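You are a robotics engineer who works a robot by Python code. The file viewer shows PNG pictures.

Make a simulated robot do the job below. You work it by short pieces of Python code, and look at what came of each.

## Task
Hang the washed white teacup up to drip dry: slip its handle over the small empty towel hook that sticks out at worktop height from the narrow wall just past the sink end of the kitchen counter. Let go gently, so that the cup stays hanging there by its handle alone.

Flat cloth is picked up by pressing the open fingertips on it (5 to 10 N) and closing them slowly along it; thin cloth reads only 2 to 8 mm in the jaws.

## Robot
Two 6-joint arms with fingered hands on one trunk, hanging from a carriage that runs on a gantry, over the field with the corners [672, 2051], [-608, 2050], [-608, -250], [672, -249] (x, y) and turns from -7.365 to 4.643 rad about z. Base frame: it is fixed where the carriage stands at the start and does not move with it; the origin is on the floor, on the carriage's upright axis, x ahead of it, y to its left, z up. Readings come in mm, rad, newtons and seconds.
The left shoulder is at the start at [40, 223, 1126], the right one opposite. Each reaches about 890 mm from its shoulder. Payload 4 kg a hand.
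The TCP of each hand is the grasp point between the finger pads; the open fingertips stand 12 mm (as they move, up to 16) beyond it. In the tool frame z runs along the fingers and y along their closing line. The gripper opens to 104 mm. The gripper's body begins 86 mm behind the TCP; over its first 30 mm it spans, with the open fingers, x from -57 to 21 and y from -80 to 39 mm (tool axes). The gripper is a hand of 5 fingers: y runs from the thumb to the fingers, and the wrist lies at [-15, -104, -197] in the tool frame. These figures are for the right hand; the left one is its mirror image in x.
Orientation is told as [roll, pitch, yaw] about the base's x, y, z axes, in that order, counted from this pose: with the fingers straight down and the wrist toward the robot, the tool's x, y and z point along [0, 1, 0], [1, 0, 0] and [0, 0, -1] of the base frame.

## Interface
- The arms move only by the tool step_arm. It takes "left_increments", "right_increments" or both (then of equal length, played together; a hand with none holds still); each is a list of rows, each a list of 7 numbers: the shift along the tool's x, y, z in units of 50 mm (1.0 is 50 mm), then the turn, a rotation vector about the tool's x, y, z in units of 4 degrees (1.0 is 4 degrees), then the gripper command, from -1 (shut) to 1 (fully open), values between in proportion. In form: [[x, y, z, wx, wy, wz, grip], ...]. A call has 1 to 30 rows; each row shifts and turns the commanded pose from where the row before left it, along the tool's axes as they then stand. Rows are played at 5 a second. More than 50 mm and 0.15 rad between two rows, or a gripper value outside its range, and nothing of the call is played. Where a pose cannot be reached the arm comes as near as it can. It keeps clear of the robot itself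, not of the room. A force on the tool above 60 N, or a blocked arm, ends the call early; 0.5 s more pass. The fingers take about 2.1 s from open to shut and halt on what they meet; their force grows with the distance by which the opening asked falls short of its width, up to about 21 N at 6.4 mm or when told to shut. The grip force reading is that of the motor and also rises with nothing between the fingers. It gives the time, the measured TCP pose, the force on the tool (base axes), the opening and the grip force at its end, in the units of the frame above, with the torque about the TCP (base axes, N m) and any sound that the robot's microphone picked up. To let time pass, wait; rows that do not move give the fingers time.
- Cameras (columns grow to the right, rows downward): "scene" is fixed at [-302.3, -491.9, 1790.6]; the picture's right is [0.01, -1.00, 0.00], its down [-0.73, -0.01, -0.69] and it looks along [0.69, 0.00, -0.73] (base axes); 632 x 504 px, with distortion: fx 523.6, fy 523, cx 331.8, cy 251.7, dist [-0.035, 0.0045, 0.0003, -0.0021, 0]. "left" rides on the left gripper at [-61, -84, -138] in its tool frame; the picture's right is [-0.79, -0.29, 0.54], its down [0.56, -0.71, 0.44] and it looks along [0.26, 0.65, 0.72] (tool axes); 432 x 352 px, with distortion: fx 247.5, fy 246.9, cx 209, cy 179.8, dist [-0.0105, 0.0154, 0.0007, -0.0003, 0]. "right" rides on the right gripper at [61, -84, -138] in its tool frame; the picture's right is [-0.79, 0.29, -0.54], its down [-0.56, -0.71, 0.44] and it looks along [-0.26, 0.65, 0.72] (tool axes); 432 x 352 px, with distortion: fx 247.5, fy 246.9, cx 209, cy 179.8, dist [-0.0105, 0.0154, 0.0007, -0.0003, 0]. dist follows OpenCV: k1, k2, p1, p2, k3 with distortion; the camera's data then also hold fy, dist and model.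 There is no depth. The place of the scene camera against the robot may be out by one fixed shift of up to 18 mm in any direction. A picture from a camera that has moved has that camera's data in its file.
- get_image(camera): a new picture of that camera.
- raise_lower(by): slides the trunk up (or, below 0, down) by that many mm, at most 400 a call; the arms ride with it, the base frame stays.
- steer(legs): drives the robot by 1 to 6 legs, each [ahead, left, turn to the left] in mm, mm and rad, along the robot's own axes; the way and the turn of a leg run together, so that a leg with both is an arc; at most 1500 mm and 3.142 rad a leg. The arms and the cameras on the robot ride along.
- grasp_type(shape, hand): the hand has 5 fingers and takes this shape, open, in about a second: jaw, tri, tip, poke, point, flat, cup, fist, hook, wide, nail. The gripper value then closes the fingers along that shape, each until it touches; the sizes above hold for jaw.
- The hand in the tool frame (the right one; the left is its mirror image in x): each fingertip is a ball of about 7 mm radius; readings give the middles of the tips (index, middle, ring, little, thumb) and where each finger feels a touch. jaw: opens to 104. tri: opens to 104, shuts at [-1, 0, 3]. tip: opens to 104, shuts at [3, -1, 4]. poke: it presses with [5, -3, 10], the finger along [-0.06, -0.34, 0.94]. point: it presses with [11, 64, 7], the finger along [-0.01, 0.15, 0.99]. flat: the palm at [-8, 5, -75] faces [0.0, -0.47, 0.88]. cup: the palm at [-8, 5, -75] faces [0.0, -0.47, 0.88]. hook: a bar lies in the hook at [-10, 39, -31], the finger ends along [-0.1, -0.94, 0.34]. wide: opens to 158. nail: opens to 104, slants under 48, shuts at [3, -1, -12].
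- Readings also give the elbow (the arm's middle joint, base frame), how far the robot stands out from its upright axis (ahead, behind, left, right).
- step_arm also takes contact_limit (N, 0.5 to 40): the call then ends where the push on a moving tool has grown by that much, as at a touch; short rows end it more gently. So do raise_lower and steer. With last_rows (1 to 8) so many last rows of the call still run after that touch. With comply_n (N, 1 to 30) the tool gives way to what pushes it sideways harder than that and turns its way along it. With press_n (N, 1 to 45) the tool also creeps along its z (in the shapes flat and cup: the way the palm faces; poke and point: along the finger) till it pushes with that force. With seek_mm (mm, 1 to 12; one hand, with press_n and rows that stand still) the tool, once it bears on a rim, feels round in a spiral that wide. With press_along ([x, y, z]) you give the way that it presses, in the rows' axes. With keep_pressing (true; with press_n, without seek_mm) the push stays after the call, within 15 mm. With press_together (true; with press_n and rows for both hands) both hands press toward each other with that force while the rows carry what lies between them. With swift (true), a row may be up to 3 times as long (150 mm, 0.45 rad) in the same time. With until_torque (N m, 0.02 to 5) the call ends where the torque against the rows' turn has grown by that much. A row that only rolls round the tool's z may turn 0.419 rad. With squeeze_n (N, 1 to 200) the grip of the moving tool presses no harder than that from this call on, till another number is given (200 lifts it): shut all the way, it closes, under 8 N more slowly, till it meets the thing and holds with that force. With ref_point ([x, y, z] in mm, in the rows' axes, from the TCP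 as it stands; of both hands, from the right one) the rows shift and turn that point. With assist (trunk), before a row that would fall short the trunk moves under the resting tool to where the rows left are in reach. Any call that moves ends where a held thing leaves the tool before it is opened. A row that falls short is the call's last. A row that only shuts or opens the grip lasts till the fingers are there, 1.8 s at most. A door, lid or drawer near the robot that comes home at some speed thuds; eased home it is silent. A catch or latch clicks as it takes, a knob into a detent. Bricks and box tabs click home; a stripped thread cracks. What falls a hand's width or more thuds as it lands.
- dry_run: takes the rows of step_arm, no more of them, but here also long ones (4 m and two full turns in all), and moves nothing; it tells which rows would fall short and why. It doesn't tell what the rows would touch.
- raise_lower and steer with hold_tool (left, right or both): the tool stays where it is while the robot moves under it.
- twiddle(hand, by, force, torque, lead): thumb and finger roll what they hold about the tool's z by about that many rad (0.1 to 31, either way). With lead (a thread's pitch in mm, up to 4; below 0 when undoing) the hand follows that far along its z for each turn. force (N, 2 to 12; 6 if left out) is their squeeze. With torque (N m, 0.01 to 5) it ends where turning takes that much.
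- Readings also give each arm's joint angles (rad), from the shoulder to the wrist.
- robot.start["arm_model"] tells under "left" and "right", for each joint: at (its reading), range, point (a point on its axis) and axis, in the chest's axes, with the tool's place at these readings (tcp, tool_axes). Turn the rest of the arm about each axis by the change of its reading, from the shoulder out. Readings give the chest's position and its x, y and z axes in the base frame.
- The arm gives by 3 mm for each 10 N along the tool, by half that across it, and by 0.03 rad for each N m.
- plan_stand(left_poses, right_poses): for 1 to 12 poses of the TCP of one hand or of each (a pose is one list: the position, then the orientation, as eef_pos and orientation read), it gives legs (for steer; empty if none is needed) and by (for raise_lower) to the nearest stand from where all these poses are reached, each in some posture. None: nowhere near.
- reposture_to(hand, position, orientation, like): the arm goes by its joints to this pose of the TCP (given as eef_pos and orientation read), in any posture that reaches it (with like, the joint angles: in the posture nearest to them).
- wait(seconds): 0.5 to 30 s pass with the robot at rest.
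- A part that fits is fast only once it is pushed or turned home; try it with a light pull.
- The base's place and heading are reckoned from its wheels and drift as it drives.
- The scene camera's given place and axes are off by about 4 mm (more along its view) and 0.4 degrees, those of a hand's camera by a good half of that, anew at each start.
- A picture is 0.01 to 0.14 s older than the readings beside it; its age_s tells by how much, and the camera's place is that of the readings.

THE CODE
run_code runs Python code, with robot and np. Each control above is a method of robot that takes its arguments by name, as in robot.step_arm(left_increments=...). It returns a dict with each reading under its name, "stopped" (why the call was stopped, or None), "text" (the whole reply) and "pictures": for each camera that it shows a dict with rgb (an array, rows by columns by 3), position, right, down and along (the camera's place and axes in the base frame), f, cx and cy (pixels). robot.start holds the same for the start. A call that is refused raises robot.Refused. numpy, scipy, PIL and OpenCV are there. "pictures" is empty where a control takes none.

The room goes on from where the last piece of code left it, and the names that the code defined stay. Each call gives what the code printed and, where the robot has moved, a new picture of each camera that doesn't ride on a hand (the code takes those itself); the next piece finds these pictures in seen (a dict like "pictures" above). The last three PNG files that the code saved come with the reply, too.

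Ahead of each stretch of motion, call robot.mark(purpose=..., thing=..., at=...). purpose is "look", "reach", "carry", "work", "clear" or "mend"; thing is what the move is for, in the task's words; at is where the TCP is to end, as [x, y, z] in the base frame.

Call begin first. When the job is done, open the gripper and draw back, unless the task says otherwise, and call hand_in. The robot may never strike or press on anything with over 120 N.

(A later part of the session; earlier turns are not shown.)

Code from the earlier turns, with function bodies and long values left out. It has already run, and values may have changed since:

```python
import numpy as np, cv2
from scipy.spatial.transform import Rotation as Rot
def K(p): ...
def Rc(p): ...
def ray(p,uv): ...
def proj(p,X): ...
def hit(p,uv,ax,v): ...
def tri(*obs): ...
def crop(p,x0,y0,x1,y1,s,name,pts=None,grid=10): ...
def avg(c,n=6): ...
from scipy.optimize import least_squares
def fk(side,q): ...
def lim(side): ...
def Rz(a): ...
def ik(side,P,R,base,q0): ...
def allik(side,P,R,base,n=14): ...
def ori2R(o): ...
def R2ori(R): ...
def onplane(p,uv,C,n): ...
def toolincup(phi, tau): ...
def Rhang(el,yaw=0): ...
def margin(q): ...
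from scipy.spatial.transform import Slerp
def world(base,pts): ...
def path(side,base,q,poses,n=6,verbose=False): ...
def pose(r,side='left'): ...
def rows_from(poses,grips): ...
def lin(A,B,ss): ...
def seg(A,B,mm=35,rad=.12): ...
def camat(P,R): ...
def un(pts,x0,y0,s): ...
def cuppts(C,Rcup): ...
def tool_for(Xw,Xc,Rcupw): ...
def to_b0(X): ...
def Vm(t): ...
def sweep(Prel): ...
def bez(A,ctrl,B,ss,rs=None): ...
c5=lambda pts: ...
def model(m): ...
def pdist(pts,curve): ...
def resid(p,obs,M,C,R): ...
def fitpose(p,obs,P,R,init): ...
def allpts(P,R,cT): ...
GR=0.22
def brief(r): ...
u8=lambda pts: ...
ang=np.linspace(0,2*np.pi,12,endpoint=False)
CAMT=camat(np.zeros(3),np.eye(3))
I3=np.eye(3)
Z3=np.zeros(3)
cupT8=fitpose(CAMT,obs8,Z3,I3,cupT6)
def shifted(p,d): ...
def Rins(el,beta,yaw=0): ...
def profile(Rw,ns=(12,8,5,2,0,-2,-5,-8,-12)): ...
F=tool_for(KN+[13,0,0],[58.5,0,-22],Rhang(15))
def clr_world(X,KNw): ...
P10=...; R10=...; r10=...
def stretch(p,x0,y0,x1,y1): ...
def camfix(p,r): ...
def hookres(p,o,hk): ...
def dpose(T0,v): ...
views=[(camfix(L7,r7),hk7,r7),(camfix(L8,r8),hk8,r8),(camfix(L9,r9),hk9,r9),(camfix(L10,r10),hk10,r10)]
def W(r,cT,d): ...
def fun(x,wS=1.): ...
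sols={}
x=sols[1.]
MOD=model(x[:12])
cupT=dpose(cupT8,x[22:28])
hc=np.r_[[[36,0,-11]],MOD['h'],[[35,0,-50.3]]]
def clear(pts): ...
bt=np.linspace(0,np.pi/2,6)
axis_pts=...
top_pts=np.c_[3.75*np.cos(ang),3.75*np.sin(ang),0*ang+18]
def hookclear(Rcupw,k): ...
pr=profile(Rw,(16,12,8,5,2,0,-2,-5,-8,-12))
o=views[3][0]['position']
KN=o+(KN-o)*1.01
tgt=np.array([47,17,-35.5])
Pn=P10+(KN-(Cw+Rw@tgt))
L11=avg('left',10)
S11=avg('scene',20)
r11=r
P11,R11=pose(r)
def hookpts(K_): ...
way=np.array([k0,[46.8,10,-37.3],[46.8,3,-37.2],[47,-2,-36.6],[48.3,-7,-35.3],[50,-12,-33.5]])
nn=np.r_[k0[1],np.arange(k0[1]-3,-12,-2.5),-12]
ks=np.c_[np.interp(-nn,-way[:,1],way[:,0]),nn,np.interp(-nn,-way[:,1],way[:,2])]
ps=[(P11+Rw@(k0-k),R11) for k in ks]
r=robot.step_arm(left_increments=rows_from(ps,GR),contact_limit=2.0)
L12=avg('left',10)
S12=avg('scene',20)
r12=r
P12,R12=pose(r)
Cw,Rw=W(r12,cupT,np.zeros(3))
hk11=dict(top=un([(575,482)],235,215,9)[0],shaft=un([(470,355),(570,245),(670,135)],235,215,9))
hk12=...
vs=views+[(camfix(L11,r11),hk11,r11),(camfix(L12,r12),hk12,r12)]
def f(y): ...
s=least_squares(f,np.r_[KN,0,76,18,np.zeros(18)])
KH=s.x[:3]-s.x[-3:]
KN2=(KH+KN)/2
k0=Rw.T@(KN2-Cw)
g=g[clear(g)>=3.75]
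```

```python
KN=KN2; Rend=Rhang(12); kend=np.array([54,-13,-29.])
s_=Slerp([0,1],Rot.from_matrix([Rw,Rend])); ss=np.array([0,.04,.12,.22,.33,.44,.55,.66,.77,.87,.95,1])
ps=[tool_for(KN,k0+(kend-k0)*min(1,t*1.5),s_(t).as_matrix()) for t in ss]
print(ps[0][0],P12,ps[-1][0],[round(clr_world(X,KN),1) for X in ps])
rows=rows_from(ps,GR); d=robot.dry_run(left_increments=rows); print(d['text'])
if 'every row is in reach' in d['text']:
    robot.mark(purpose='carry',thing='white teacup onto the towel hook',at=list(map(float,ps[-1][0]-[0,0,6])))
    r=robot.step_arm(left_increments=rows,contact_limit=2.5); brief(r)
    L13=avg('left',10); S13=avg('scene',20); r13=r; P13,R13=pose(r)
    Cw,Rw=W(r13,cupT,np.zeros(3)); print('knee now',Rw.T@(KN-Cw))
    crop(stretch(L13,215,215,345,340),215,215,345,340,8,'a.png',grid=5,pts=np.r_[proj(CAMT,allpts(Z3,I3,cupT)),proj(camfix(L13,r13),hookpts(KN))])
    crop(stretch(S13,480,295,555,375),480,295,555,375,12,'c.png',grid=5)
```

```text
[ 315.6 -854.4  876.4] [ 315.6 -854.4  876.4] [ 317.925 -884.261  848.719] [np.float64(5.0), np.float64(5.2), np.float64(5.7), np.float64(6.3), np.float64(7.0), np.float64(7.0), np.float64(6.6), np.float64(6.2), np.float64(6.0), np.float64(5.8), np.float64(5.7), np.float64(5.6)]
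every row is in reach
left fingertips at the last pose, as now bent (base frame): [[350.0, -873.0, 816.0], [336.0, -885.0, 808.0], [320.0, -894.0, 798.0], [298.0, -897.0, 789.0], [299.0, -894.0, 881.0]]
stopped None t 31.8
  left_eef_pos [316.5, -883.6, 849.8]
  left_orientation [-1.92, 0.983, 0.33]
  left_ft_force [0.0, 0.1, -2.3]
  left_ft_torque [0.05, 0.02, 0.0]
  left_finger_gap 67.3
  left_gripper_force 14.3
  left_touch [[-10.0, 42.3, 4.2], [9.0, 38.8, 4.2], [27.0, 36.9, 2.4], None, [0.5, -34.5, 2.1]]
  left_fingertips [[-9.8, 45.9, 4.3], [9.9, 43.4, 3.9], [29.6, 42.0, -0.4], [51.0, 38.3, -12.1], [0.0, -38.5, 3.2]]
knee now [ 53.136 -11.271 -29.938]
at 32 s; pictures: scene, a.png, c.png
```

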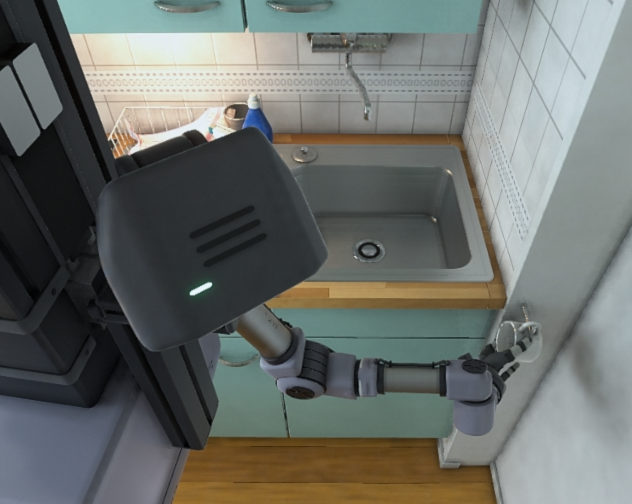

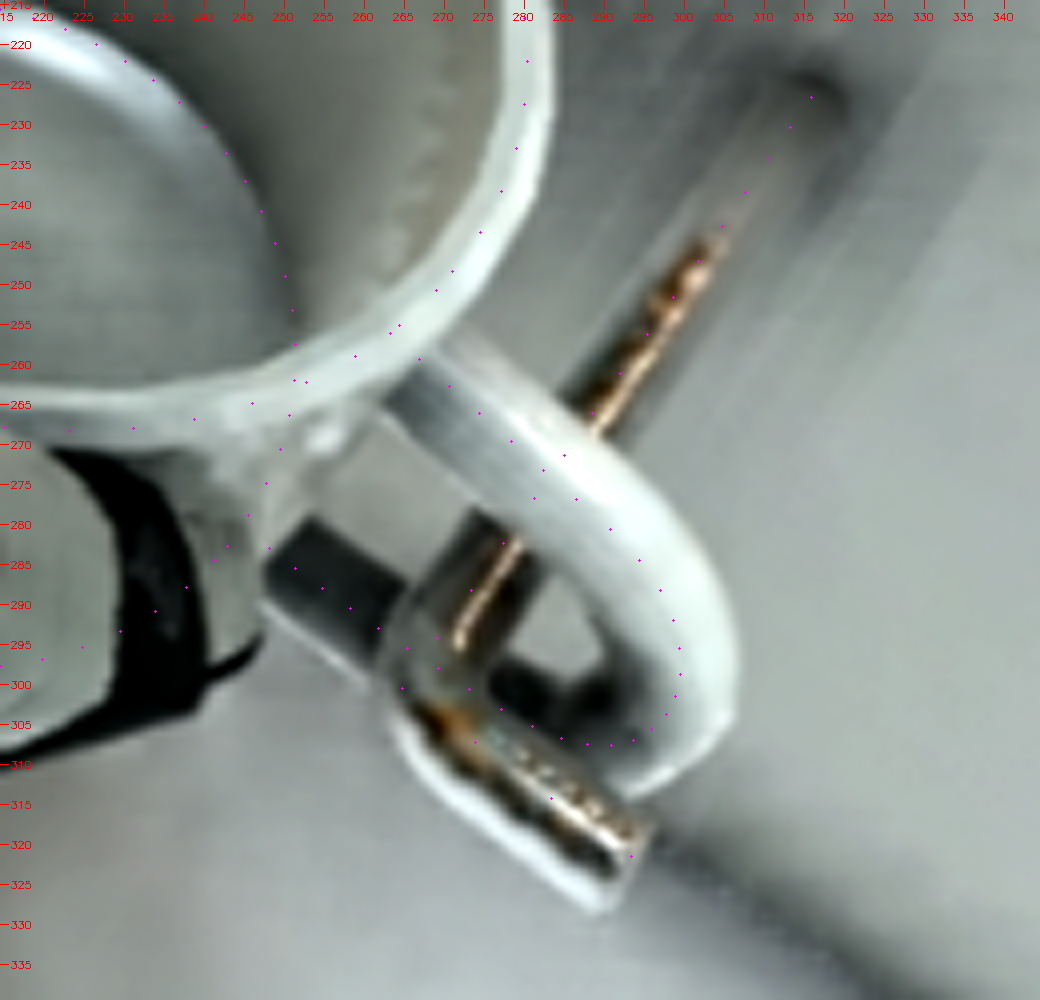

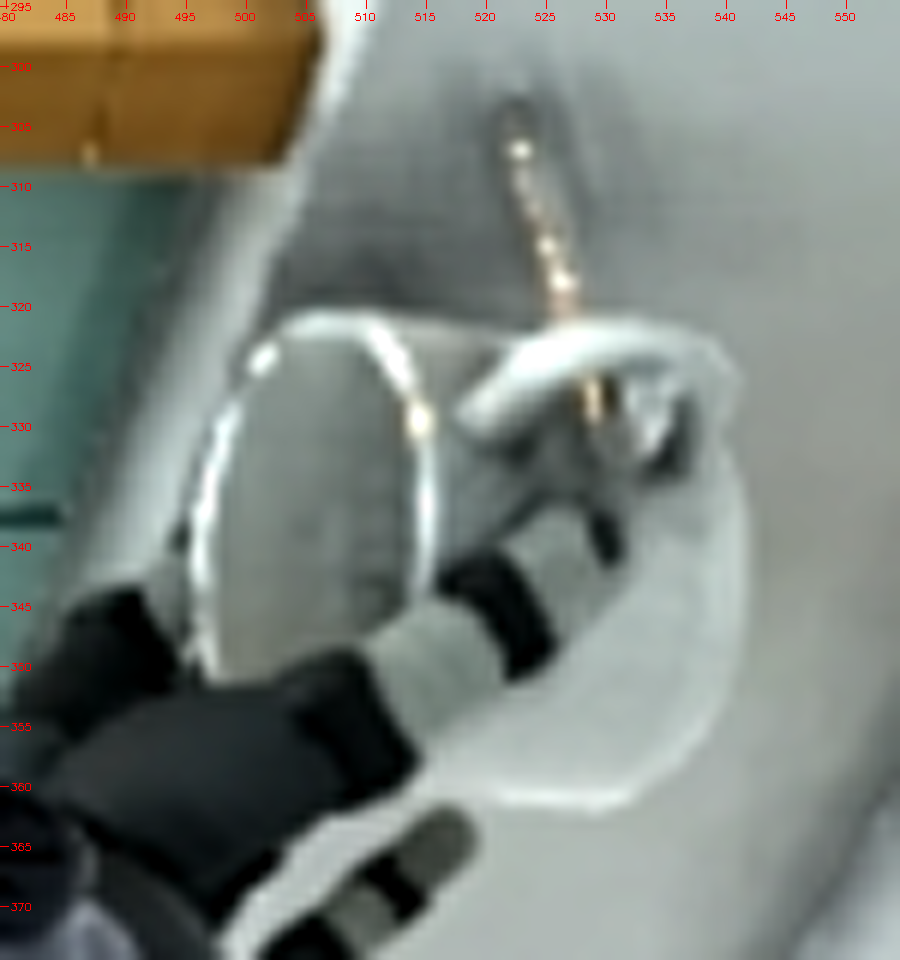

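```python
hk13=dict(top=un([(628,868)],215,215,8)[0],base=un([(812,100)],215,215,8)[0],shaft=un([(465,605),(510,530),(595,410),(690,275)],215,215,8),post=un([(480,755),(550,808)],215,215,8))
vs.append((camfix(L13,r13),hk13,r13))
s=least_squares(f,np.r_[KN,0,76,18,np.zeros(21)]); KN=s.x[:3]-s.x[-3:]; print(s.x[:6],s.x[-3:]); k0=Rw.T@(KN-Cw); print('knee in cup',k0)
Pt=P13+Rw@(k0-np.array([60.5,-13,-26.7])); print(Pt-P13)
dz=Pt[2]-P13[2]; zs=np.r_[0,np.arange(-2,dz-4,-1.)]
ps=[(P13+np.r_[(Pt-P13)[:2]*min(1,z/(dz*.6)),z],R13) for z in zs]
robot.mark(purpose='carry',thing='white teacup onto the towel hook',at=list(map(float,Pt)))
r=robot.step_arm(left_increments=rows_from(ps,GR),contact_limit=1.6); brief(r)
r=robot.wait(seconds=0.5); brief(r)
L14=avg('left',10); r14=r; P14,R14=pose(r); Cw,Rw=W(r14,cupT,np.zeros(3)); print('knee now',Rw.T@(KN-Cw))
crop(stretch(L14,215,215,345,345),215,215,345,345,8,'a.png',grid=5,pts=np.r_[proj(CAMT,allpts(Z3,I3,cupT)),proj(camfix(L14,r14),hookpts(KN))])
```

```text
[ 305.88  -899.475  898.304   -0.588   76.093   18.134] [ 0.68   0.396 -0.229]
knee in cup [ 53.183 -11.817 -30.229]
[ 1.237 -1.944 -7.88 ]
stopped stopped in row 5 (left hand): the force on the tool changed by as much as was asked; the commanded pose now lies on the row's line, as far along as the tool got t 33.3
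  left_eef_pos [319.8, -886.4, 846.5]
  left_orientation [-1.916, 0.986, 0.332]
  left_ft_force [-0.7, 0.4, -2.4]
  left_ft_torque [0.02, 0.02, -0.01]
  left_finger_gap 68.7
  left_gripper_force 18.4
  left_touch [[-9.9, 42.7, 4.3], [9.0, 38.5, 3.6], [27.2, 36.7, 1.7], None, [1.4, -35.0, 2.0]]
  left_fingertips [[-10.5, 45.2, 3.7], [9.9, 43.4, 3.9], [29.6, 42.0, -0.4], [51.0, 38.3, -12.1], [1.2, -38.6, 2.1]]
stopped None t 33.8
  left_eef_pos [319.8, -886.6, 846.6]
  left_orientation [-1.914, 0.985, 0.332]
  left_ft_force [1.0, -0.5, -2.3]
  left_mean force [-0.08, 0.36, -2.23]
  left_ft_torque [0.03, -0.01, 0.03]
  left_finger_gap 68.4
  left_gripper_force 16.7
  left_touch [[-9.7, 42.1, 5.0], [8.7, 39.0, 4.5], [26.8, 37.6, 1.7], None, [1.7, -35.2, 2.0]]
  left_fingertips [[-9.8, 45.2, 3.7], [9.9, 43.4, 3.9], [29.6, 42.0, -0.4], [51.0, 38.3, -12.1], [1.8, -37.3, 3.1]]
knee now [ 55.689 -15.208 -26.545]
at 34 s; pictures: scene, a.png
```

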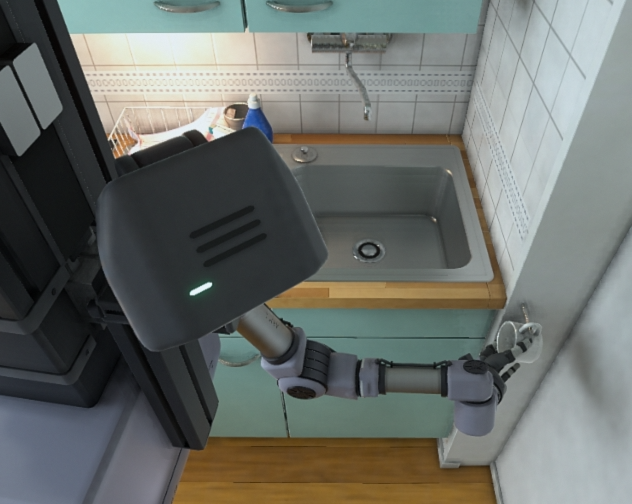

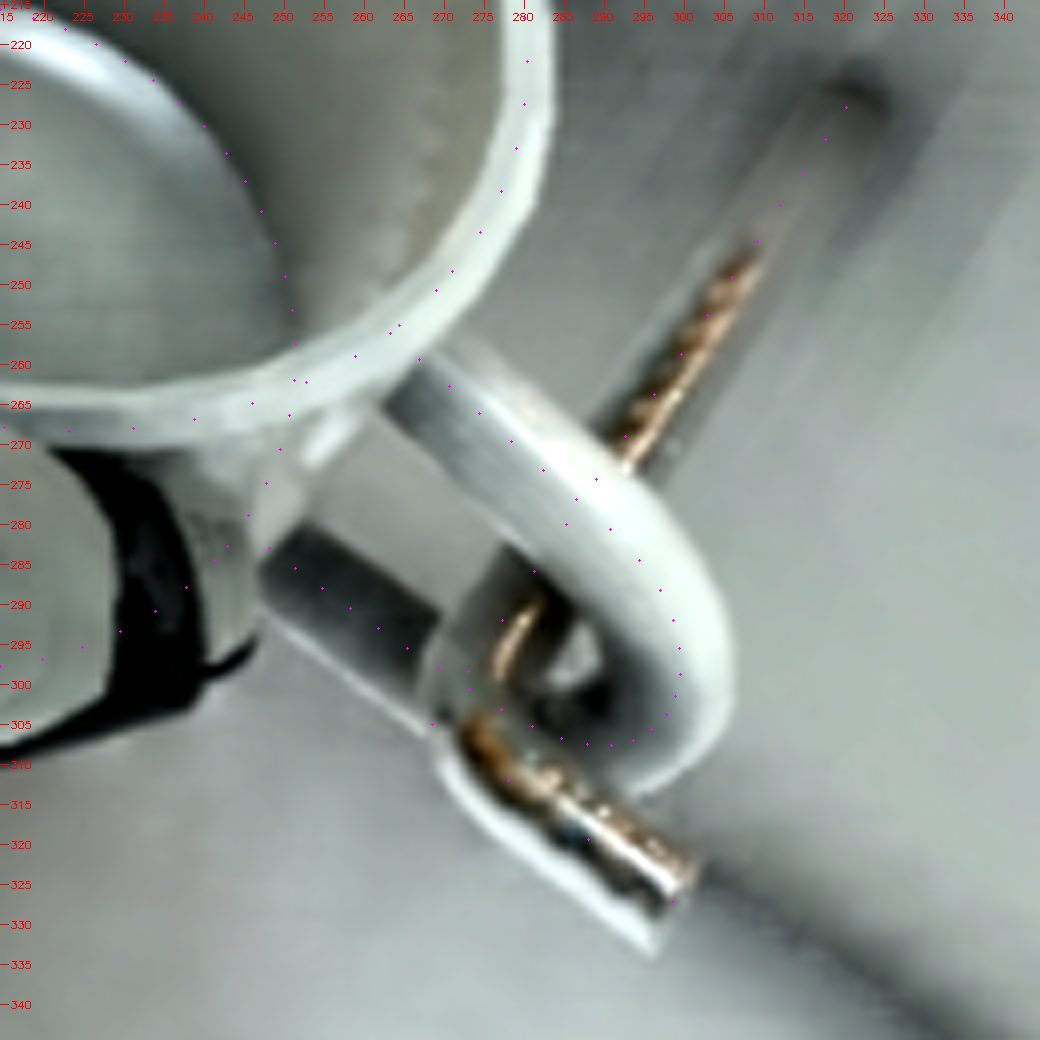

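```python
ps=[(P14+np.array([0,0,-z]),R14) for z in (0,1.5,3,4,5,5,5,5)]
r=robot.step_arm(left_increments=rows_from(ps,GR),contact_limit=3.5); brief(r)
L15=avg('left',10); r15=r; P15,R15=pose(r); Cw,Rw=W(r15,cupT,np.zeros(3)); print('knee now',Rw.T@(KN-Cw))
crop(stretch(L15,215,215,345,350),215,215,345,350,7,'a.png',grid=5,pts=np.r_[proj(CAMT,allpts(Z3,I3,cupT)),proj(camfix(L15,r15),hookpts(KN))])
```

```text
stopped stopped in row 3 (left hand): the force on the tool changed by as much as was asked; the commanded pose now lies on the row's line, as far along as the tool got t 35.0
  left_eef_pos [318.0, -886.8, 846.0]
  left_orientation [-1.914, 0.986, 0.33]
  left_ft_force [0.2, 0.2, -0.1]
  left_ft_torque [-0.05, 0.01, 0.02]
  left_finger_gap 67.0
  left_gripper_force 18.2
  left_touch [[-9.0, 42.3, 3.9], [9.3, 38.8, 4.0], [27.0, 37.3, 1.5], None, [0.0, -34.4, 1.9]]
  left_fingertips [[-9.8, 45.2, 3.7], [9.9, 43.4, 3.9], [30.4, 41.2, -0.1], [51.0, 38.3, -12.1], [-0.6, -37.2, 2.5]]
knee now [ 56.22  -13.429 -26.267]
at 35 s; pictures: scene, a.png
```

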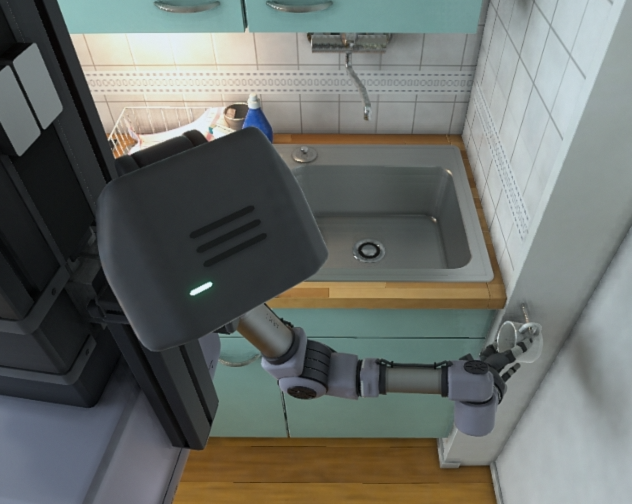

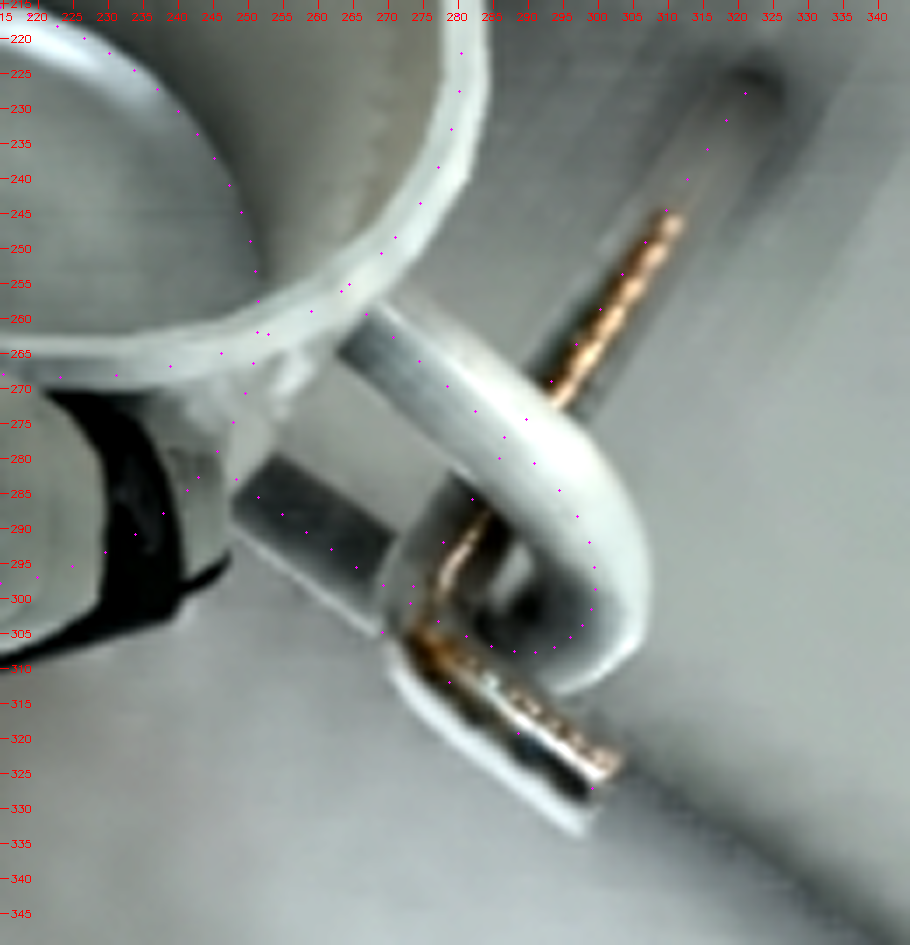

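```python
r=robot.wait(seconds=0.5); print(r['left_mean force'])
if r['left_mean force'][2]>-1.3:
    OUTP=P15-110*R15[:,2]
    robot.mark(purpose='clear',thing='white teacup',at=list(map(float,OUTP)))
    r=robot.step_arm(left_increments=[[0,0,0,0,0,0,g] for g in (.32,.40,.48,.56,.64,.73,.82,.91,1,1,1)]); brief(r)
    L16=avg('left',4); S16=avg('scene',10); r16=r
    crop(L16,120,120,380,352,4,'a.png',grid=20,pts=proj(CAMT,allpts(Z3,I3,cupT)))
    crop(stretch(S16,470,290,560,385),470,290,560,385,10,'c.png',grid=5)
```

```text
[0.15, 0.03, -0.29]
stopped None t 43.4
  left_eef_pos [318.0, -886.6, 845.8]
  left_orientation [-1.917, 0.986, 0.332]
  left_ft_force [-0.4, 0.5, 0.7]
  left_mean force [-0.02, 0.11, -0.1]
  left_ft_torque [-0.04, 0.0, 0.02]
  left_finger_gap 94.7
  left_gripper_force 0.0
  left_fingertips [[-10.7, 59.0, 3.0], [10.6, 59.6, 3.7], [30.6, 59.6, 1.6], [55.0, 55.2, -18.3], [-0.3, -59.5, 1.1]]
at 44 s; pictures: scene, a.png, c.png
```

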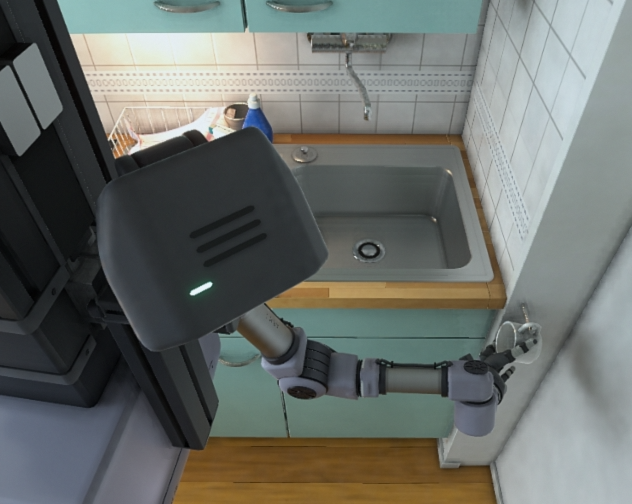

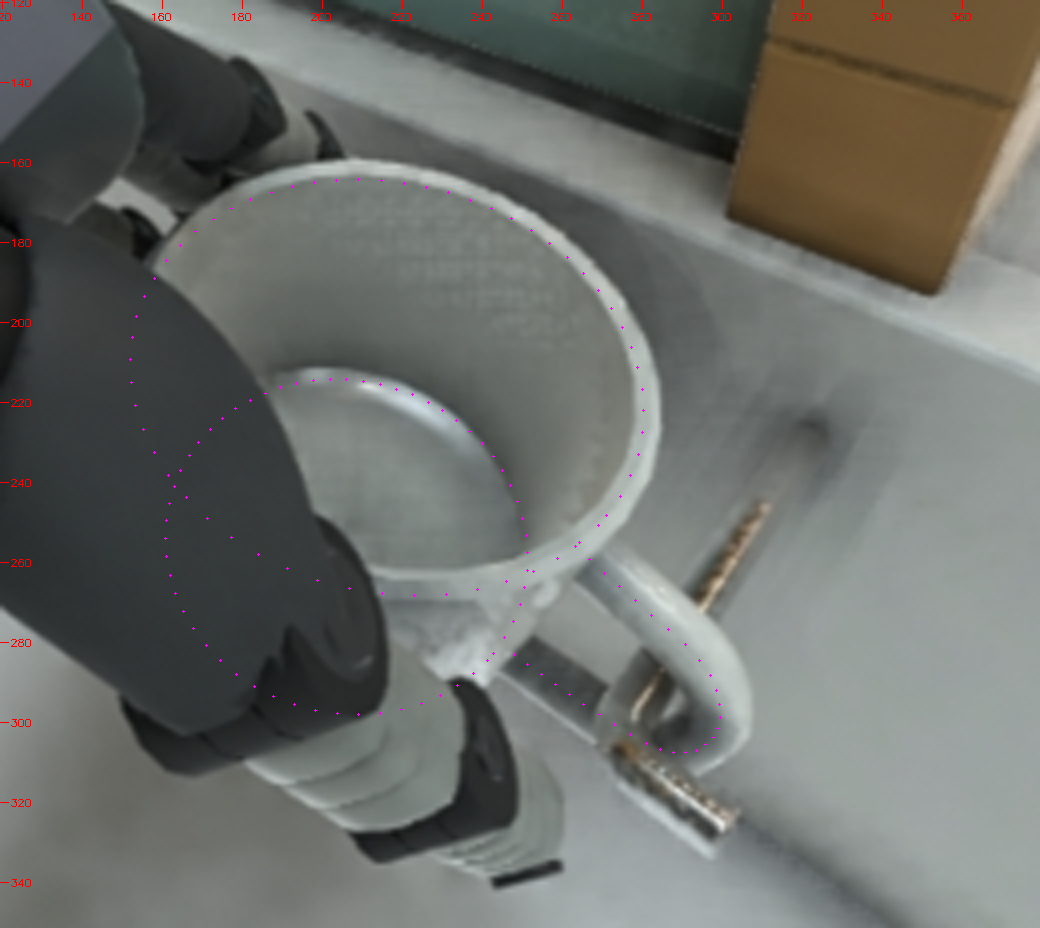

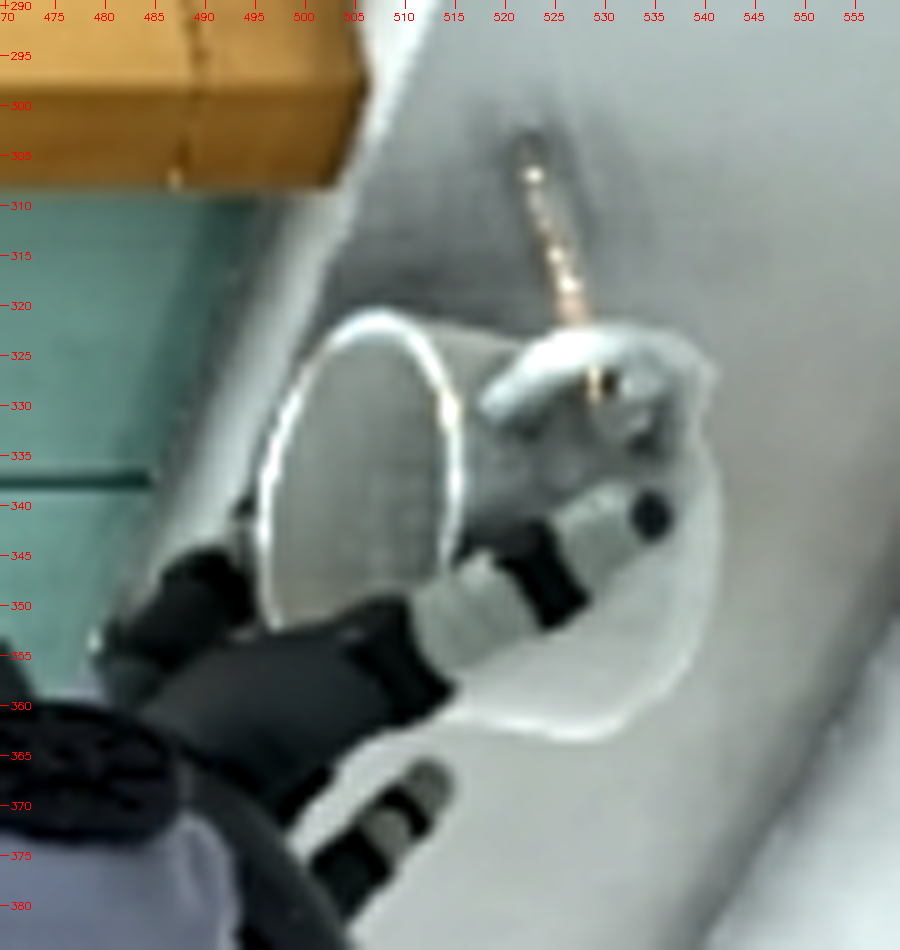

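```python
P16,R16=pose(r16)
ps=[(P16-d_*R16[:,2],R16) for d_ in (0,8,22,42,68,96,120,135)]
rows=rows_from(ps,1); d=robot.dry_run(left_increments=rows); print(d['text'])
if 'every row is in reach' in d['text']:
    robot.mark(purpose='clear',thing='white teacup',at=list(map(float,ps[-1][0])))
    r=robot.step_arm(left_increments=rows); brief(r)
    La=robot.get_image(camera='left')['pictures']['left']
    r=robot.wait(seconds=2); print(r['text'])
    L17=avg('left',4); S17=avg('scene',10)
    print('change while waiting',np.abs(cv2.GaussianBlur(La['rgb'].astype(float)-L17['rgb'],(5,5),0)).max())
    crop(L17,0,0,432,352,2,'a.png',grid=0)
    crop(stretch(S17,470,290,560,385),470,290,560,385,9,'c.png',grid=0)
```

```text
every row is in reach
left fingertips at the last pose, as now bent (base frame): [[280.0, -764.0, 777.0], [268.0, -777.0, 765.0], [253.0, -787.0, 754.0], [224.0, -786.0, 741.0], [211.0, -790.0, 868.0]]
stopped None t 47.9
  left_eef_pos [239.7, -776.4, 820.3]
  left_orientation [-1.917, 0.986, 0.332]
  left_ft_force [1.0, 1.0, -0.1]
  left_ft_torque [0.02, -0.01, 0.01]
  left_finger_gap 94.7
  left_gripper_force 0.0
  left_fingertips [[-10.7, 59.0, 3.0], [10.6, 59.6, 3.7], [30.6, 59.6, 1.6], [55.0, 55.2, -18.3], [-0.3, -59.5, 1.1]]
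time: 49.9
left_eef_pos: [239.8, -776.6, 820.3]
left_orientation: [-1.917, 0.986, 0.332]
left_ft_force: [0.7, 0.1, 0.2]
left_mean force: [0.0, 0.06, 0.03]
left_ft_torque: [0.0, -0.01, -0.02]
left_finger_gap: 94.7
left_gripper_force: 0.1
left_shape: jaw
left_fingertips: [[-10.7, 59.0, 3.0], [10.6, 59.6, 3.7], [30.6, 59.6, 1.6], [55.0, 55.2, -18.3], [-0.3, -59.5, 1.1]]
left_joint angles: [0.01, -0.148, 0.0, 1.698, 1.878, 1.178, 0.663]
left_elbow: [134.4, -338.4, 907.0]
right_eef_pos: [-499.0, -495.9, 1329.5]
right_orientation: [-0.001, 0.001, -1.707]
right_ft_force: [0.4, -0.3, -0.3]
right_mean force: [-0.02, -0.13, 0.01]
right_ft_torque: [0.02, -0.01, 0.02]
right_finger_gap: 103.7
right_gripper_force: 0.0
right_shape: jaw
right_fingertips: [[11.0, 57.5, 2.5], [-9.4, 59.0, 2.9], [-31.7, 59.4, -0.6], [-55.2, 54.7, -17.8], [0.3, -59.3, 2.1]]
right_joint angles: [0.894, 1.845, 0.0, 2.232, 1.936, -1.604, 0.634]
right_elbow: [-577.3, -148.0, 1329.8]
trunk travel left (down, up): [-659.0, 141.0]
robot x, y, heading: [-25.8, -240.1, -1.71]
stands out: [525.0, 94.0, 387.0, 632.0]
chest position: [-28.6, -238.1, 1245.6]
chest axes: [[-0.1365, -0.9906, 0.0], [0.9906, -0.1365, 0.0], [0.0, 0.0, 1.0]]
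change while waiting 16.90625
at 50 s; pictures: scene, a.png, c.png
```

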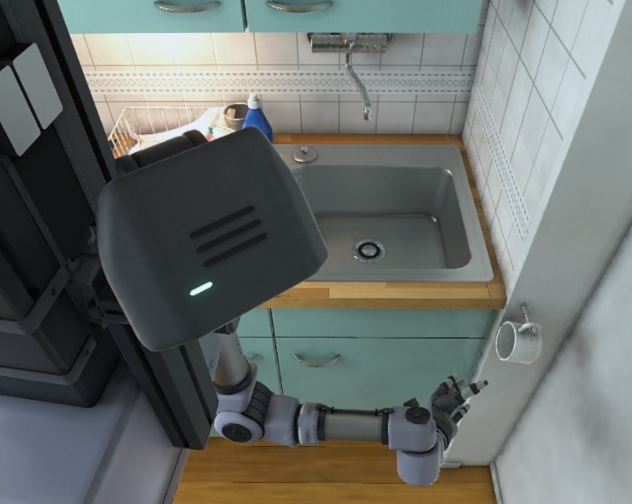

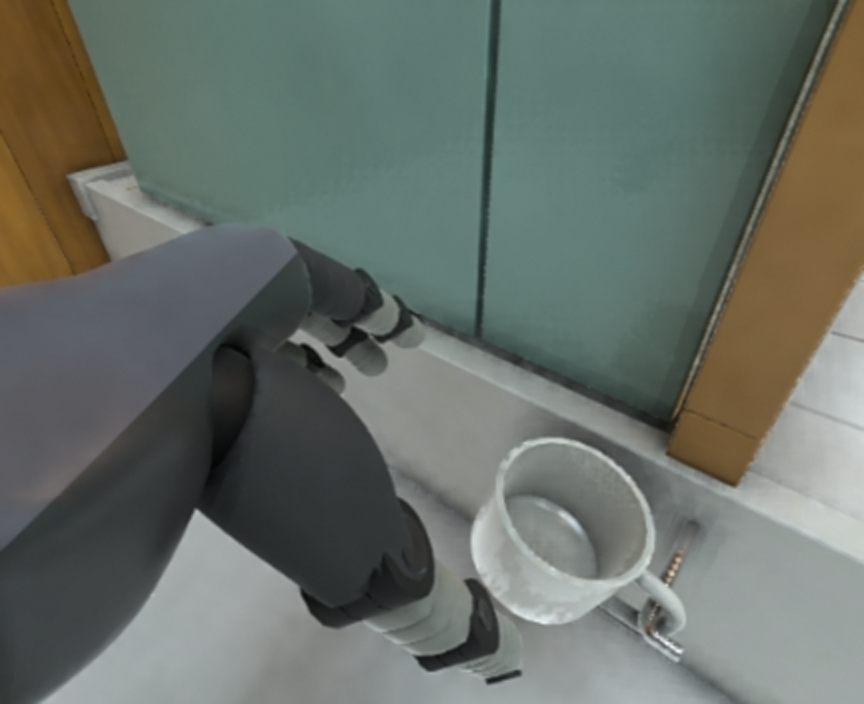

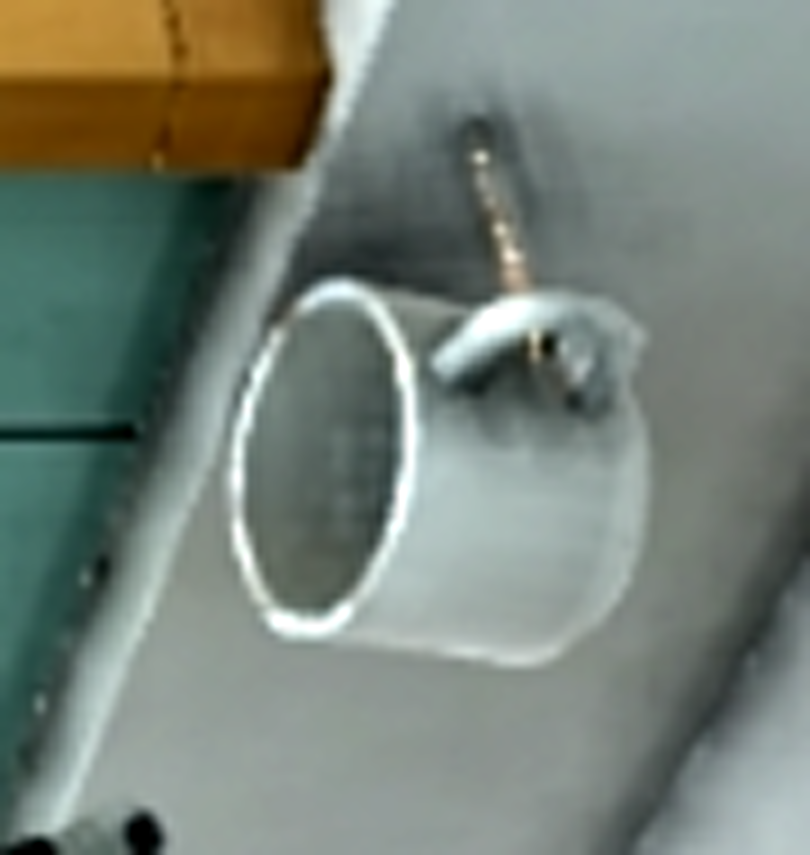

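Request:
hand_in()

```text
Handed in.
```

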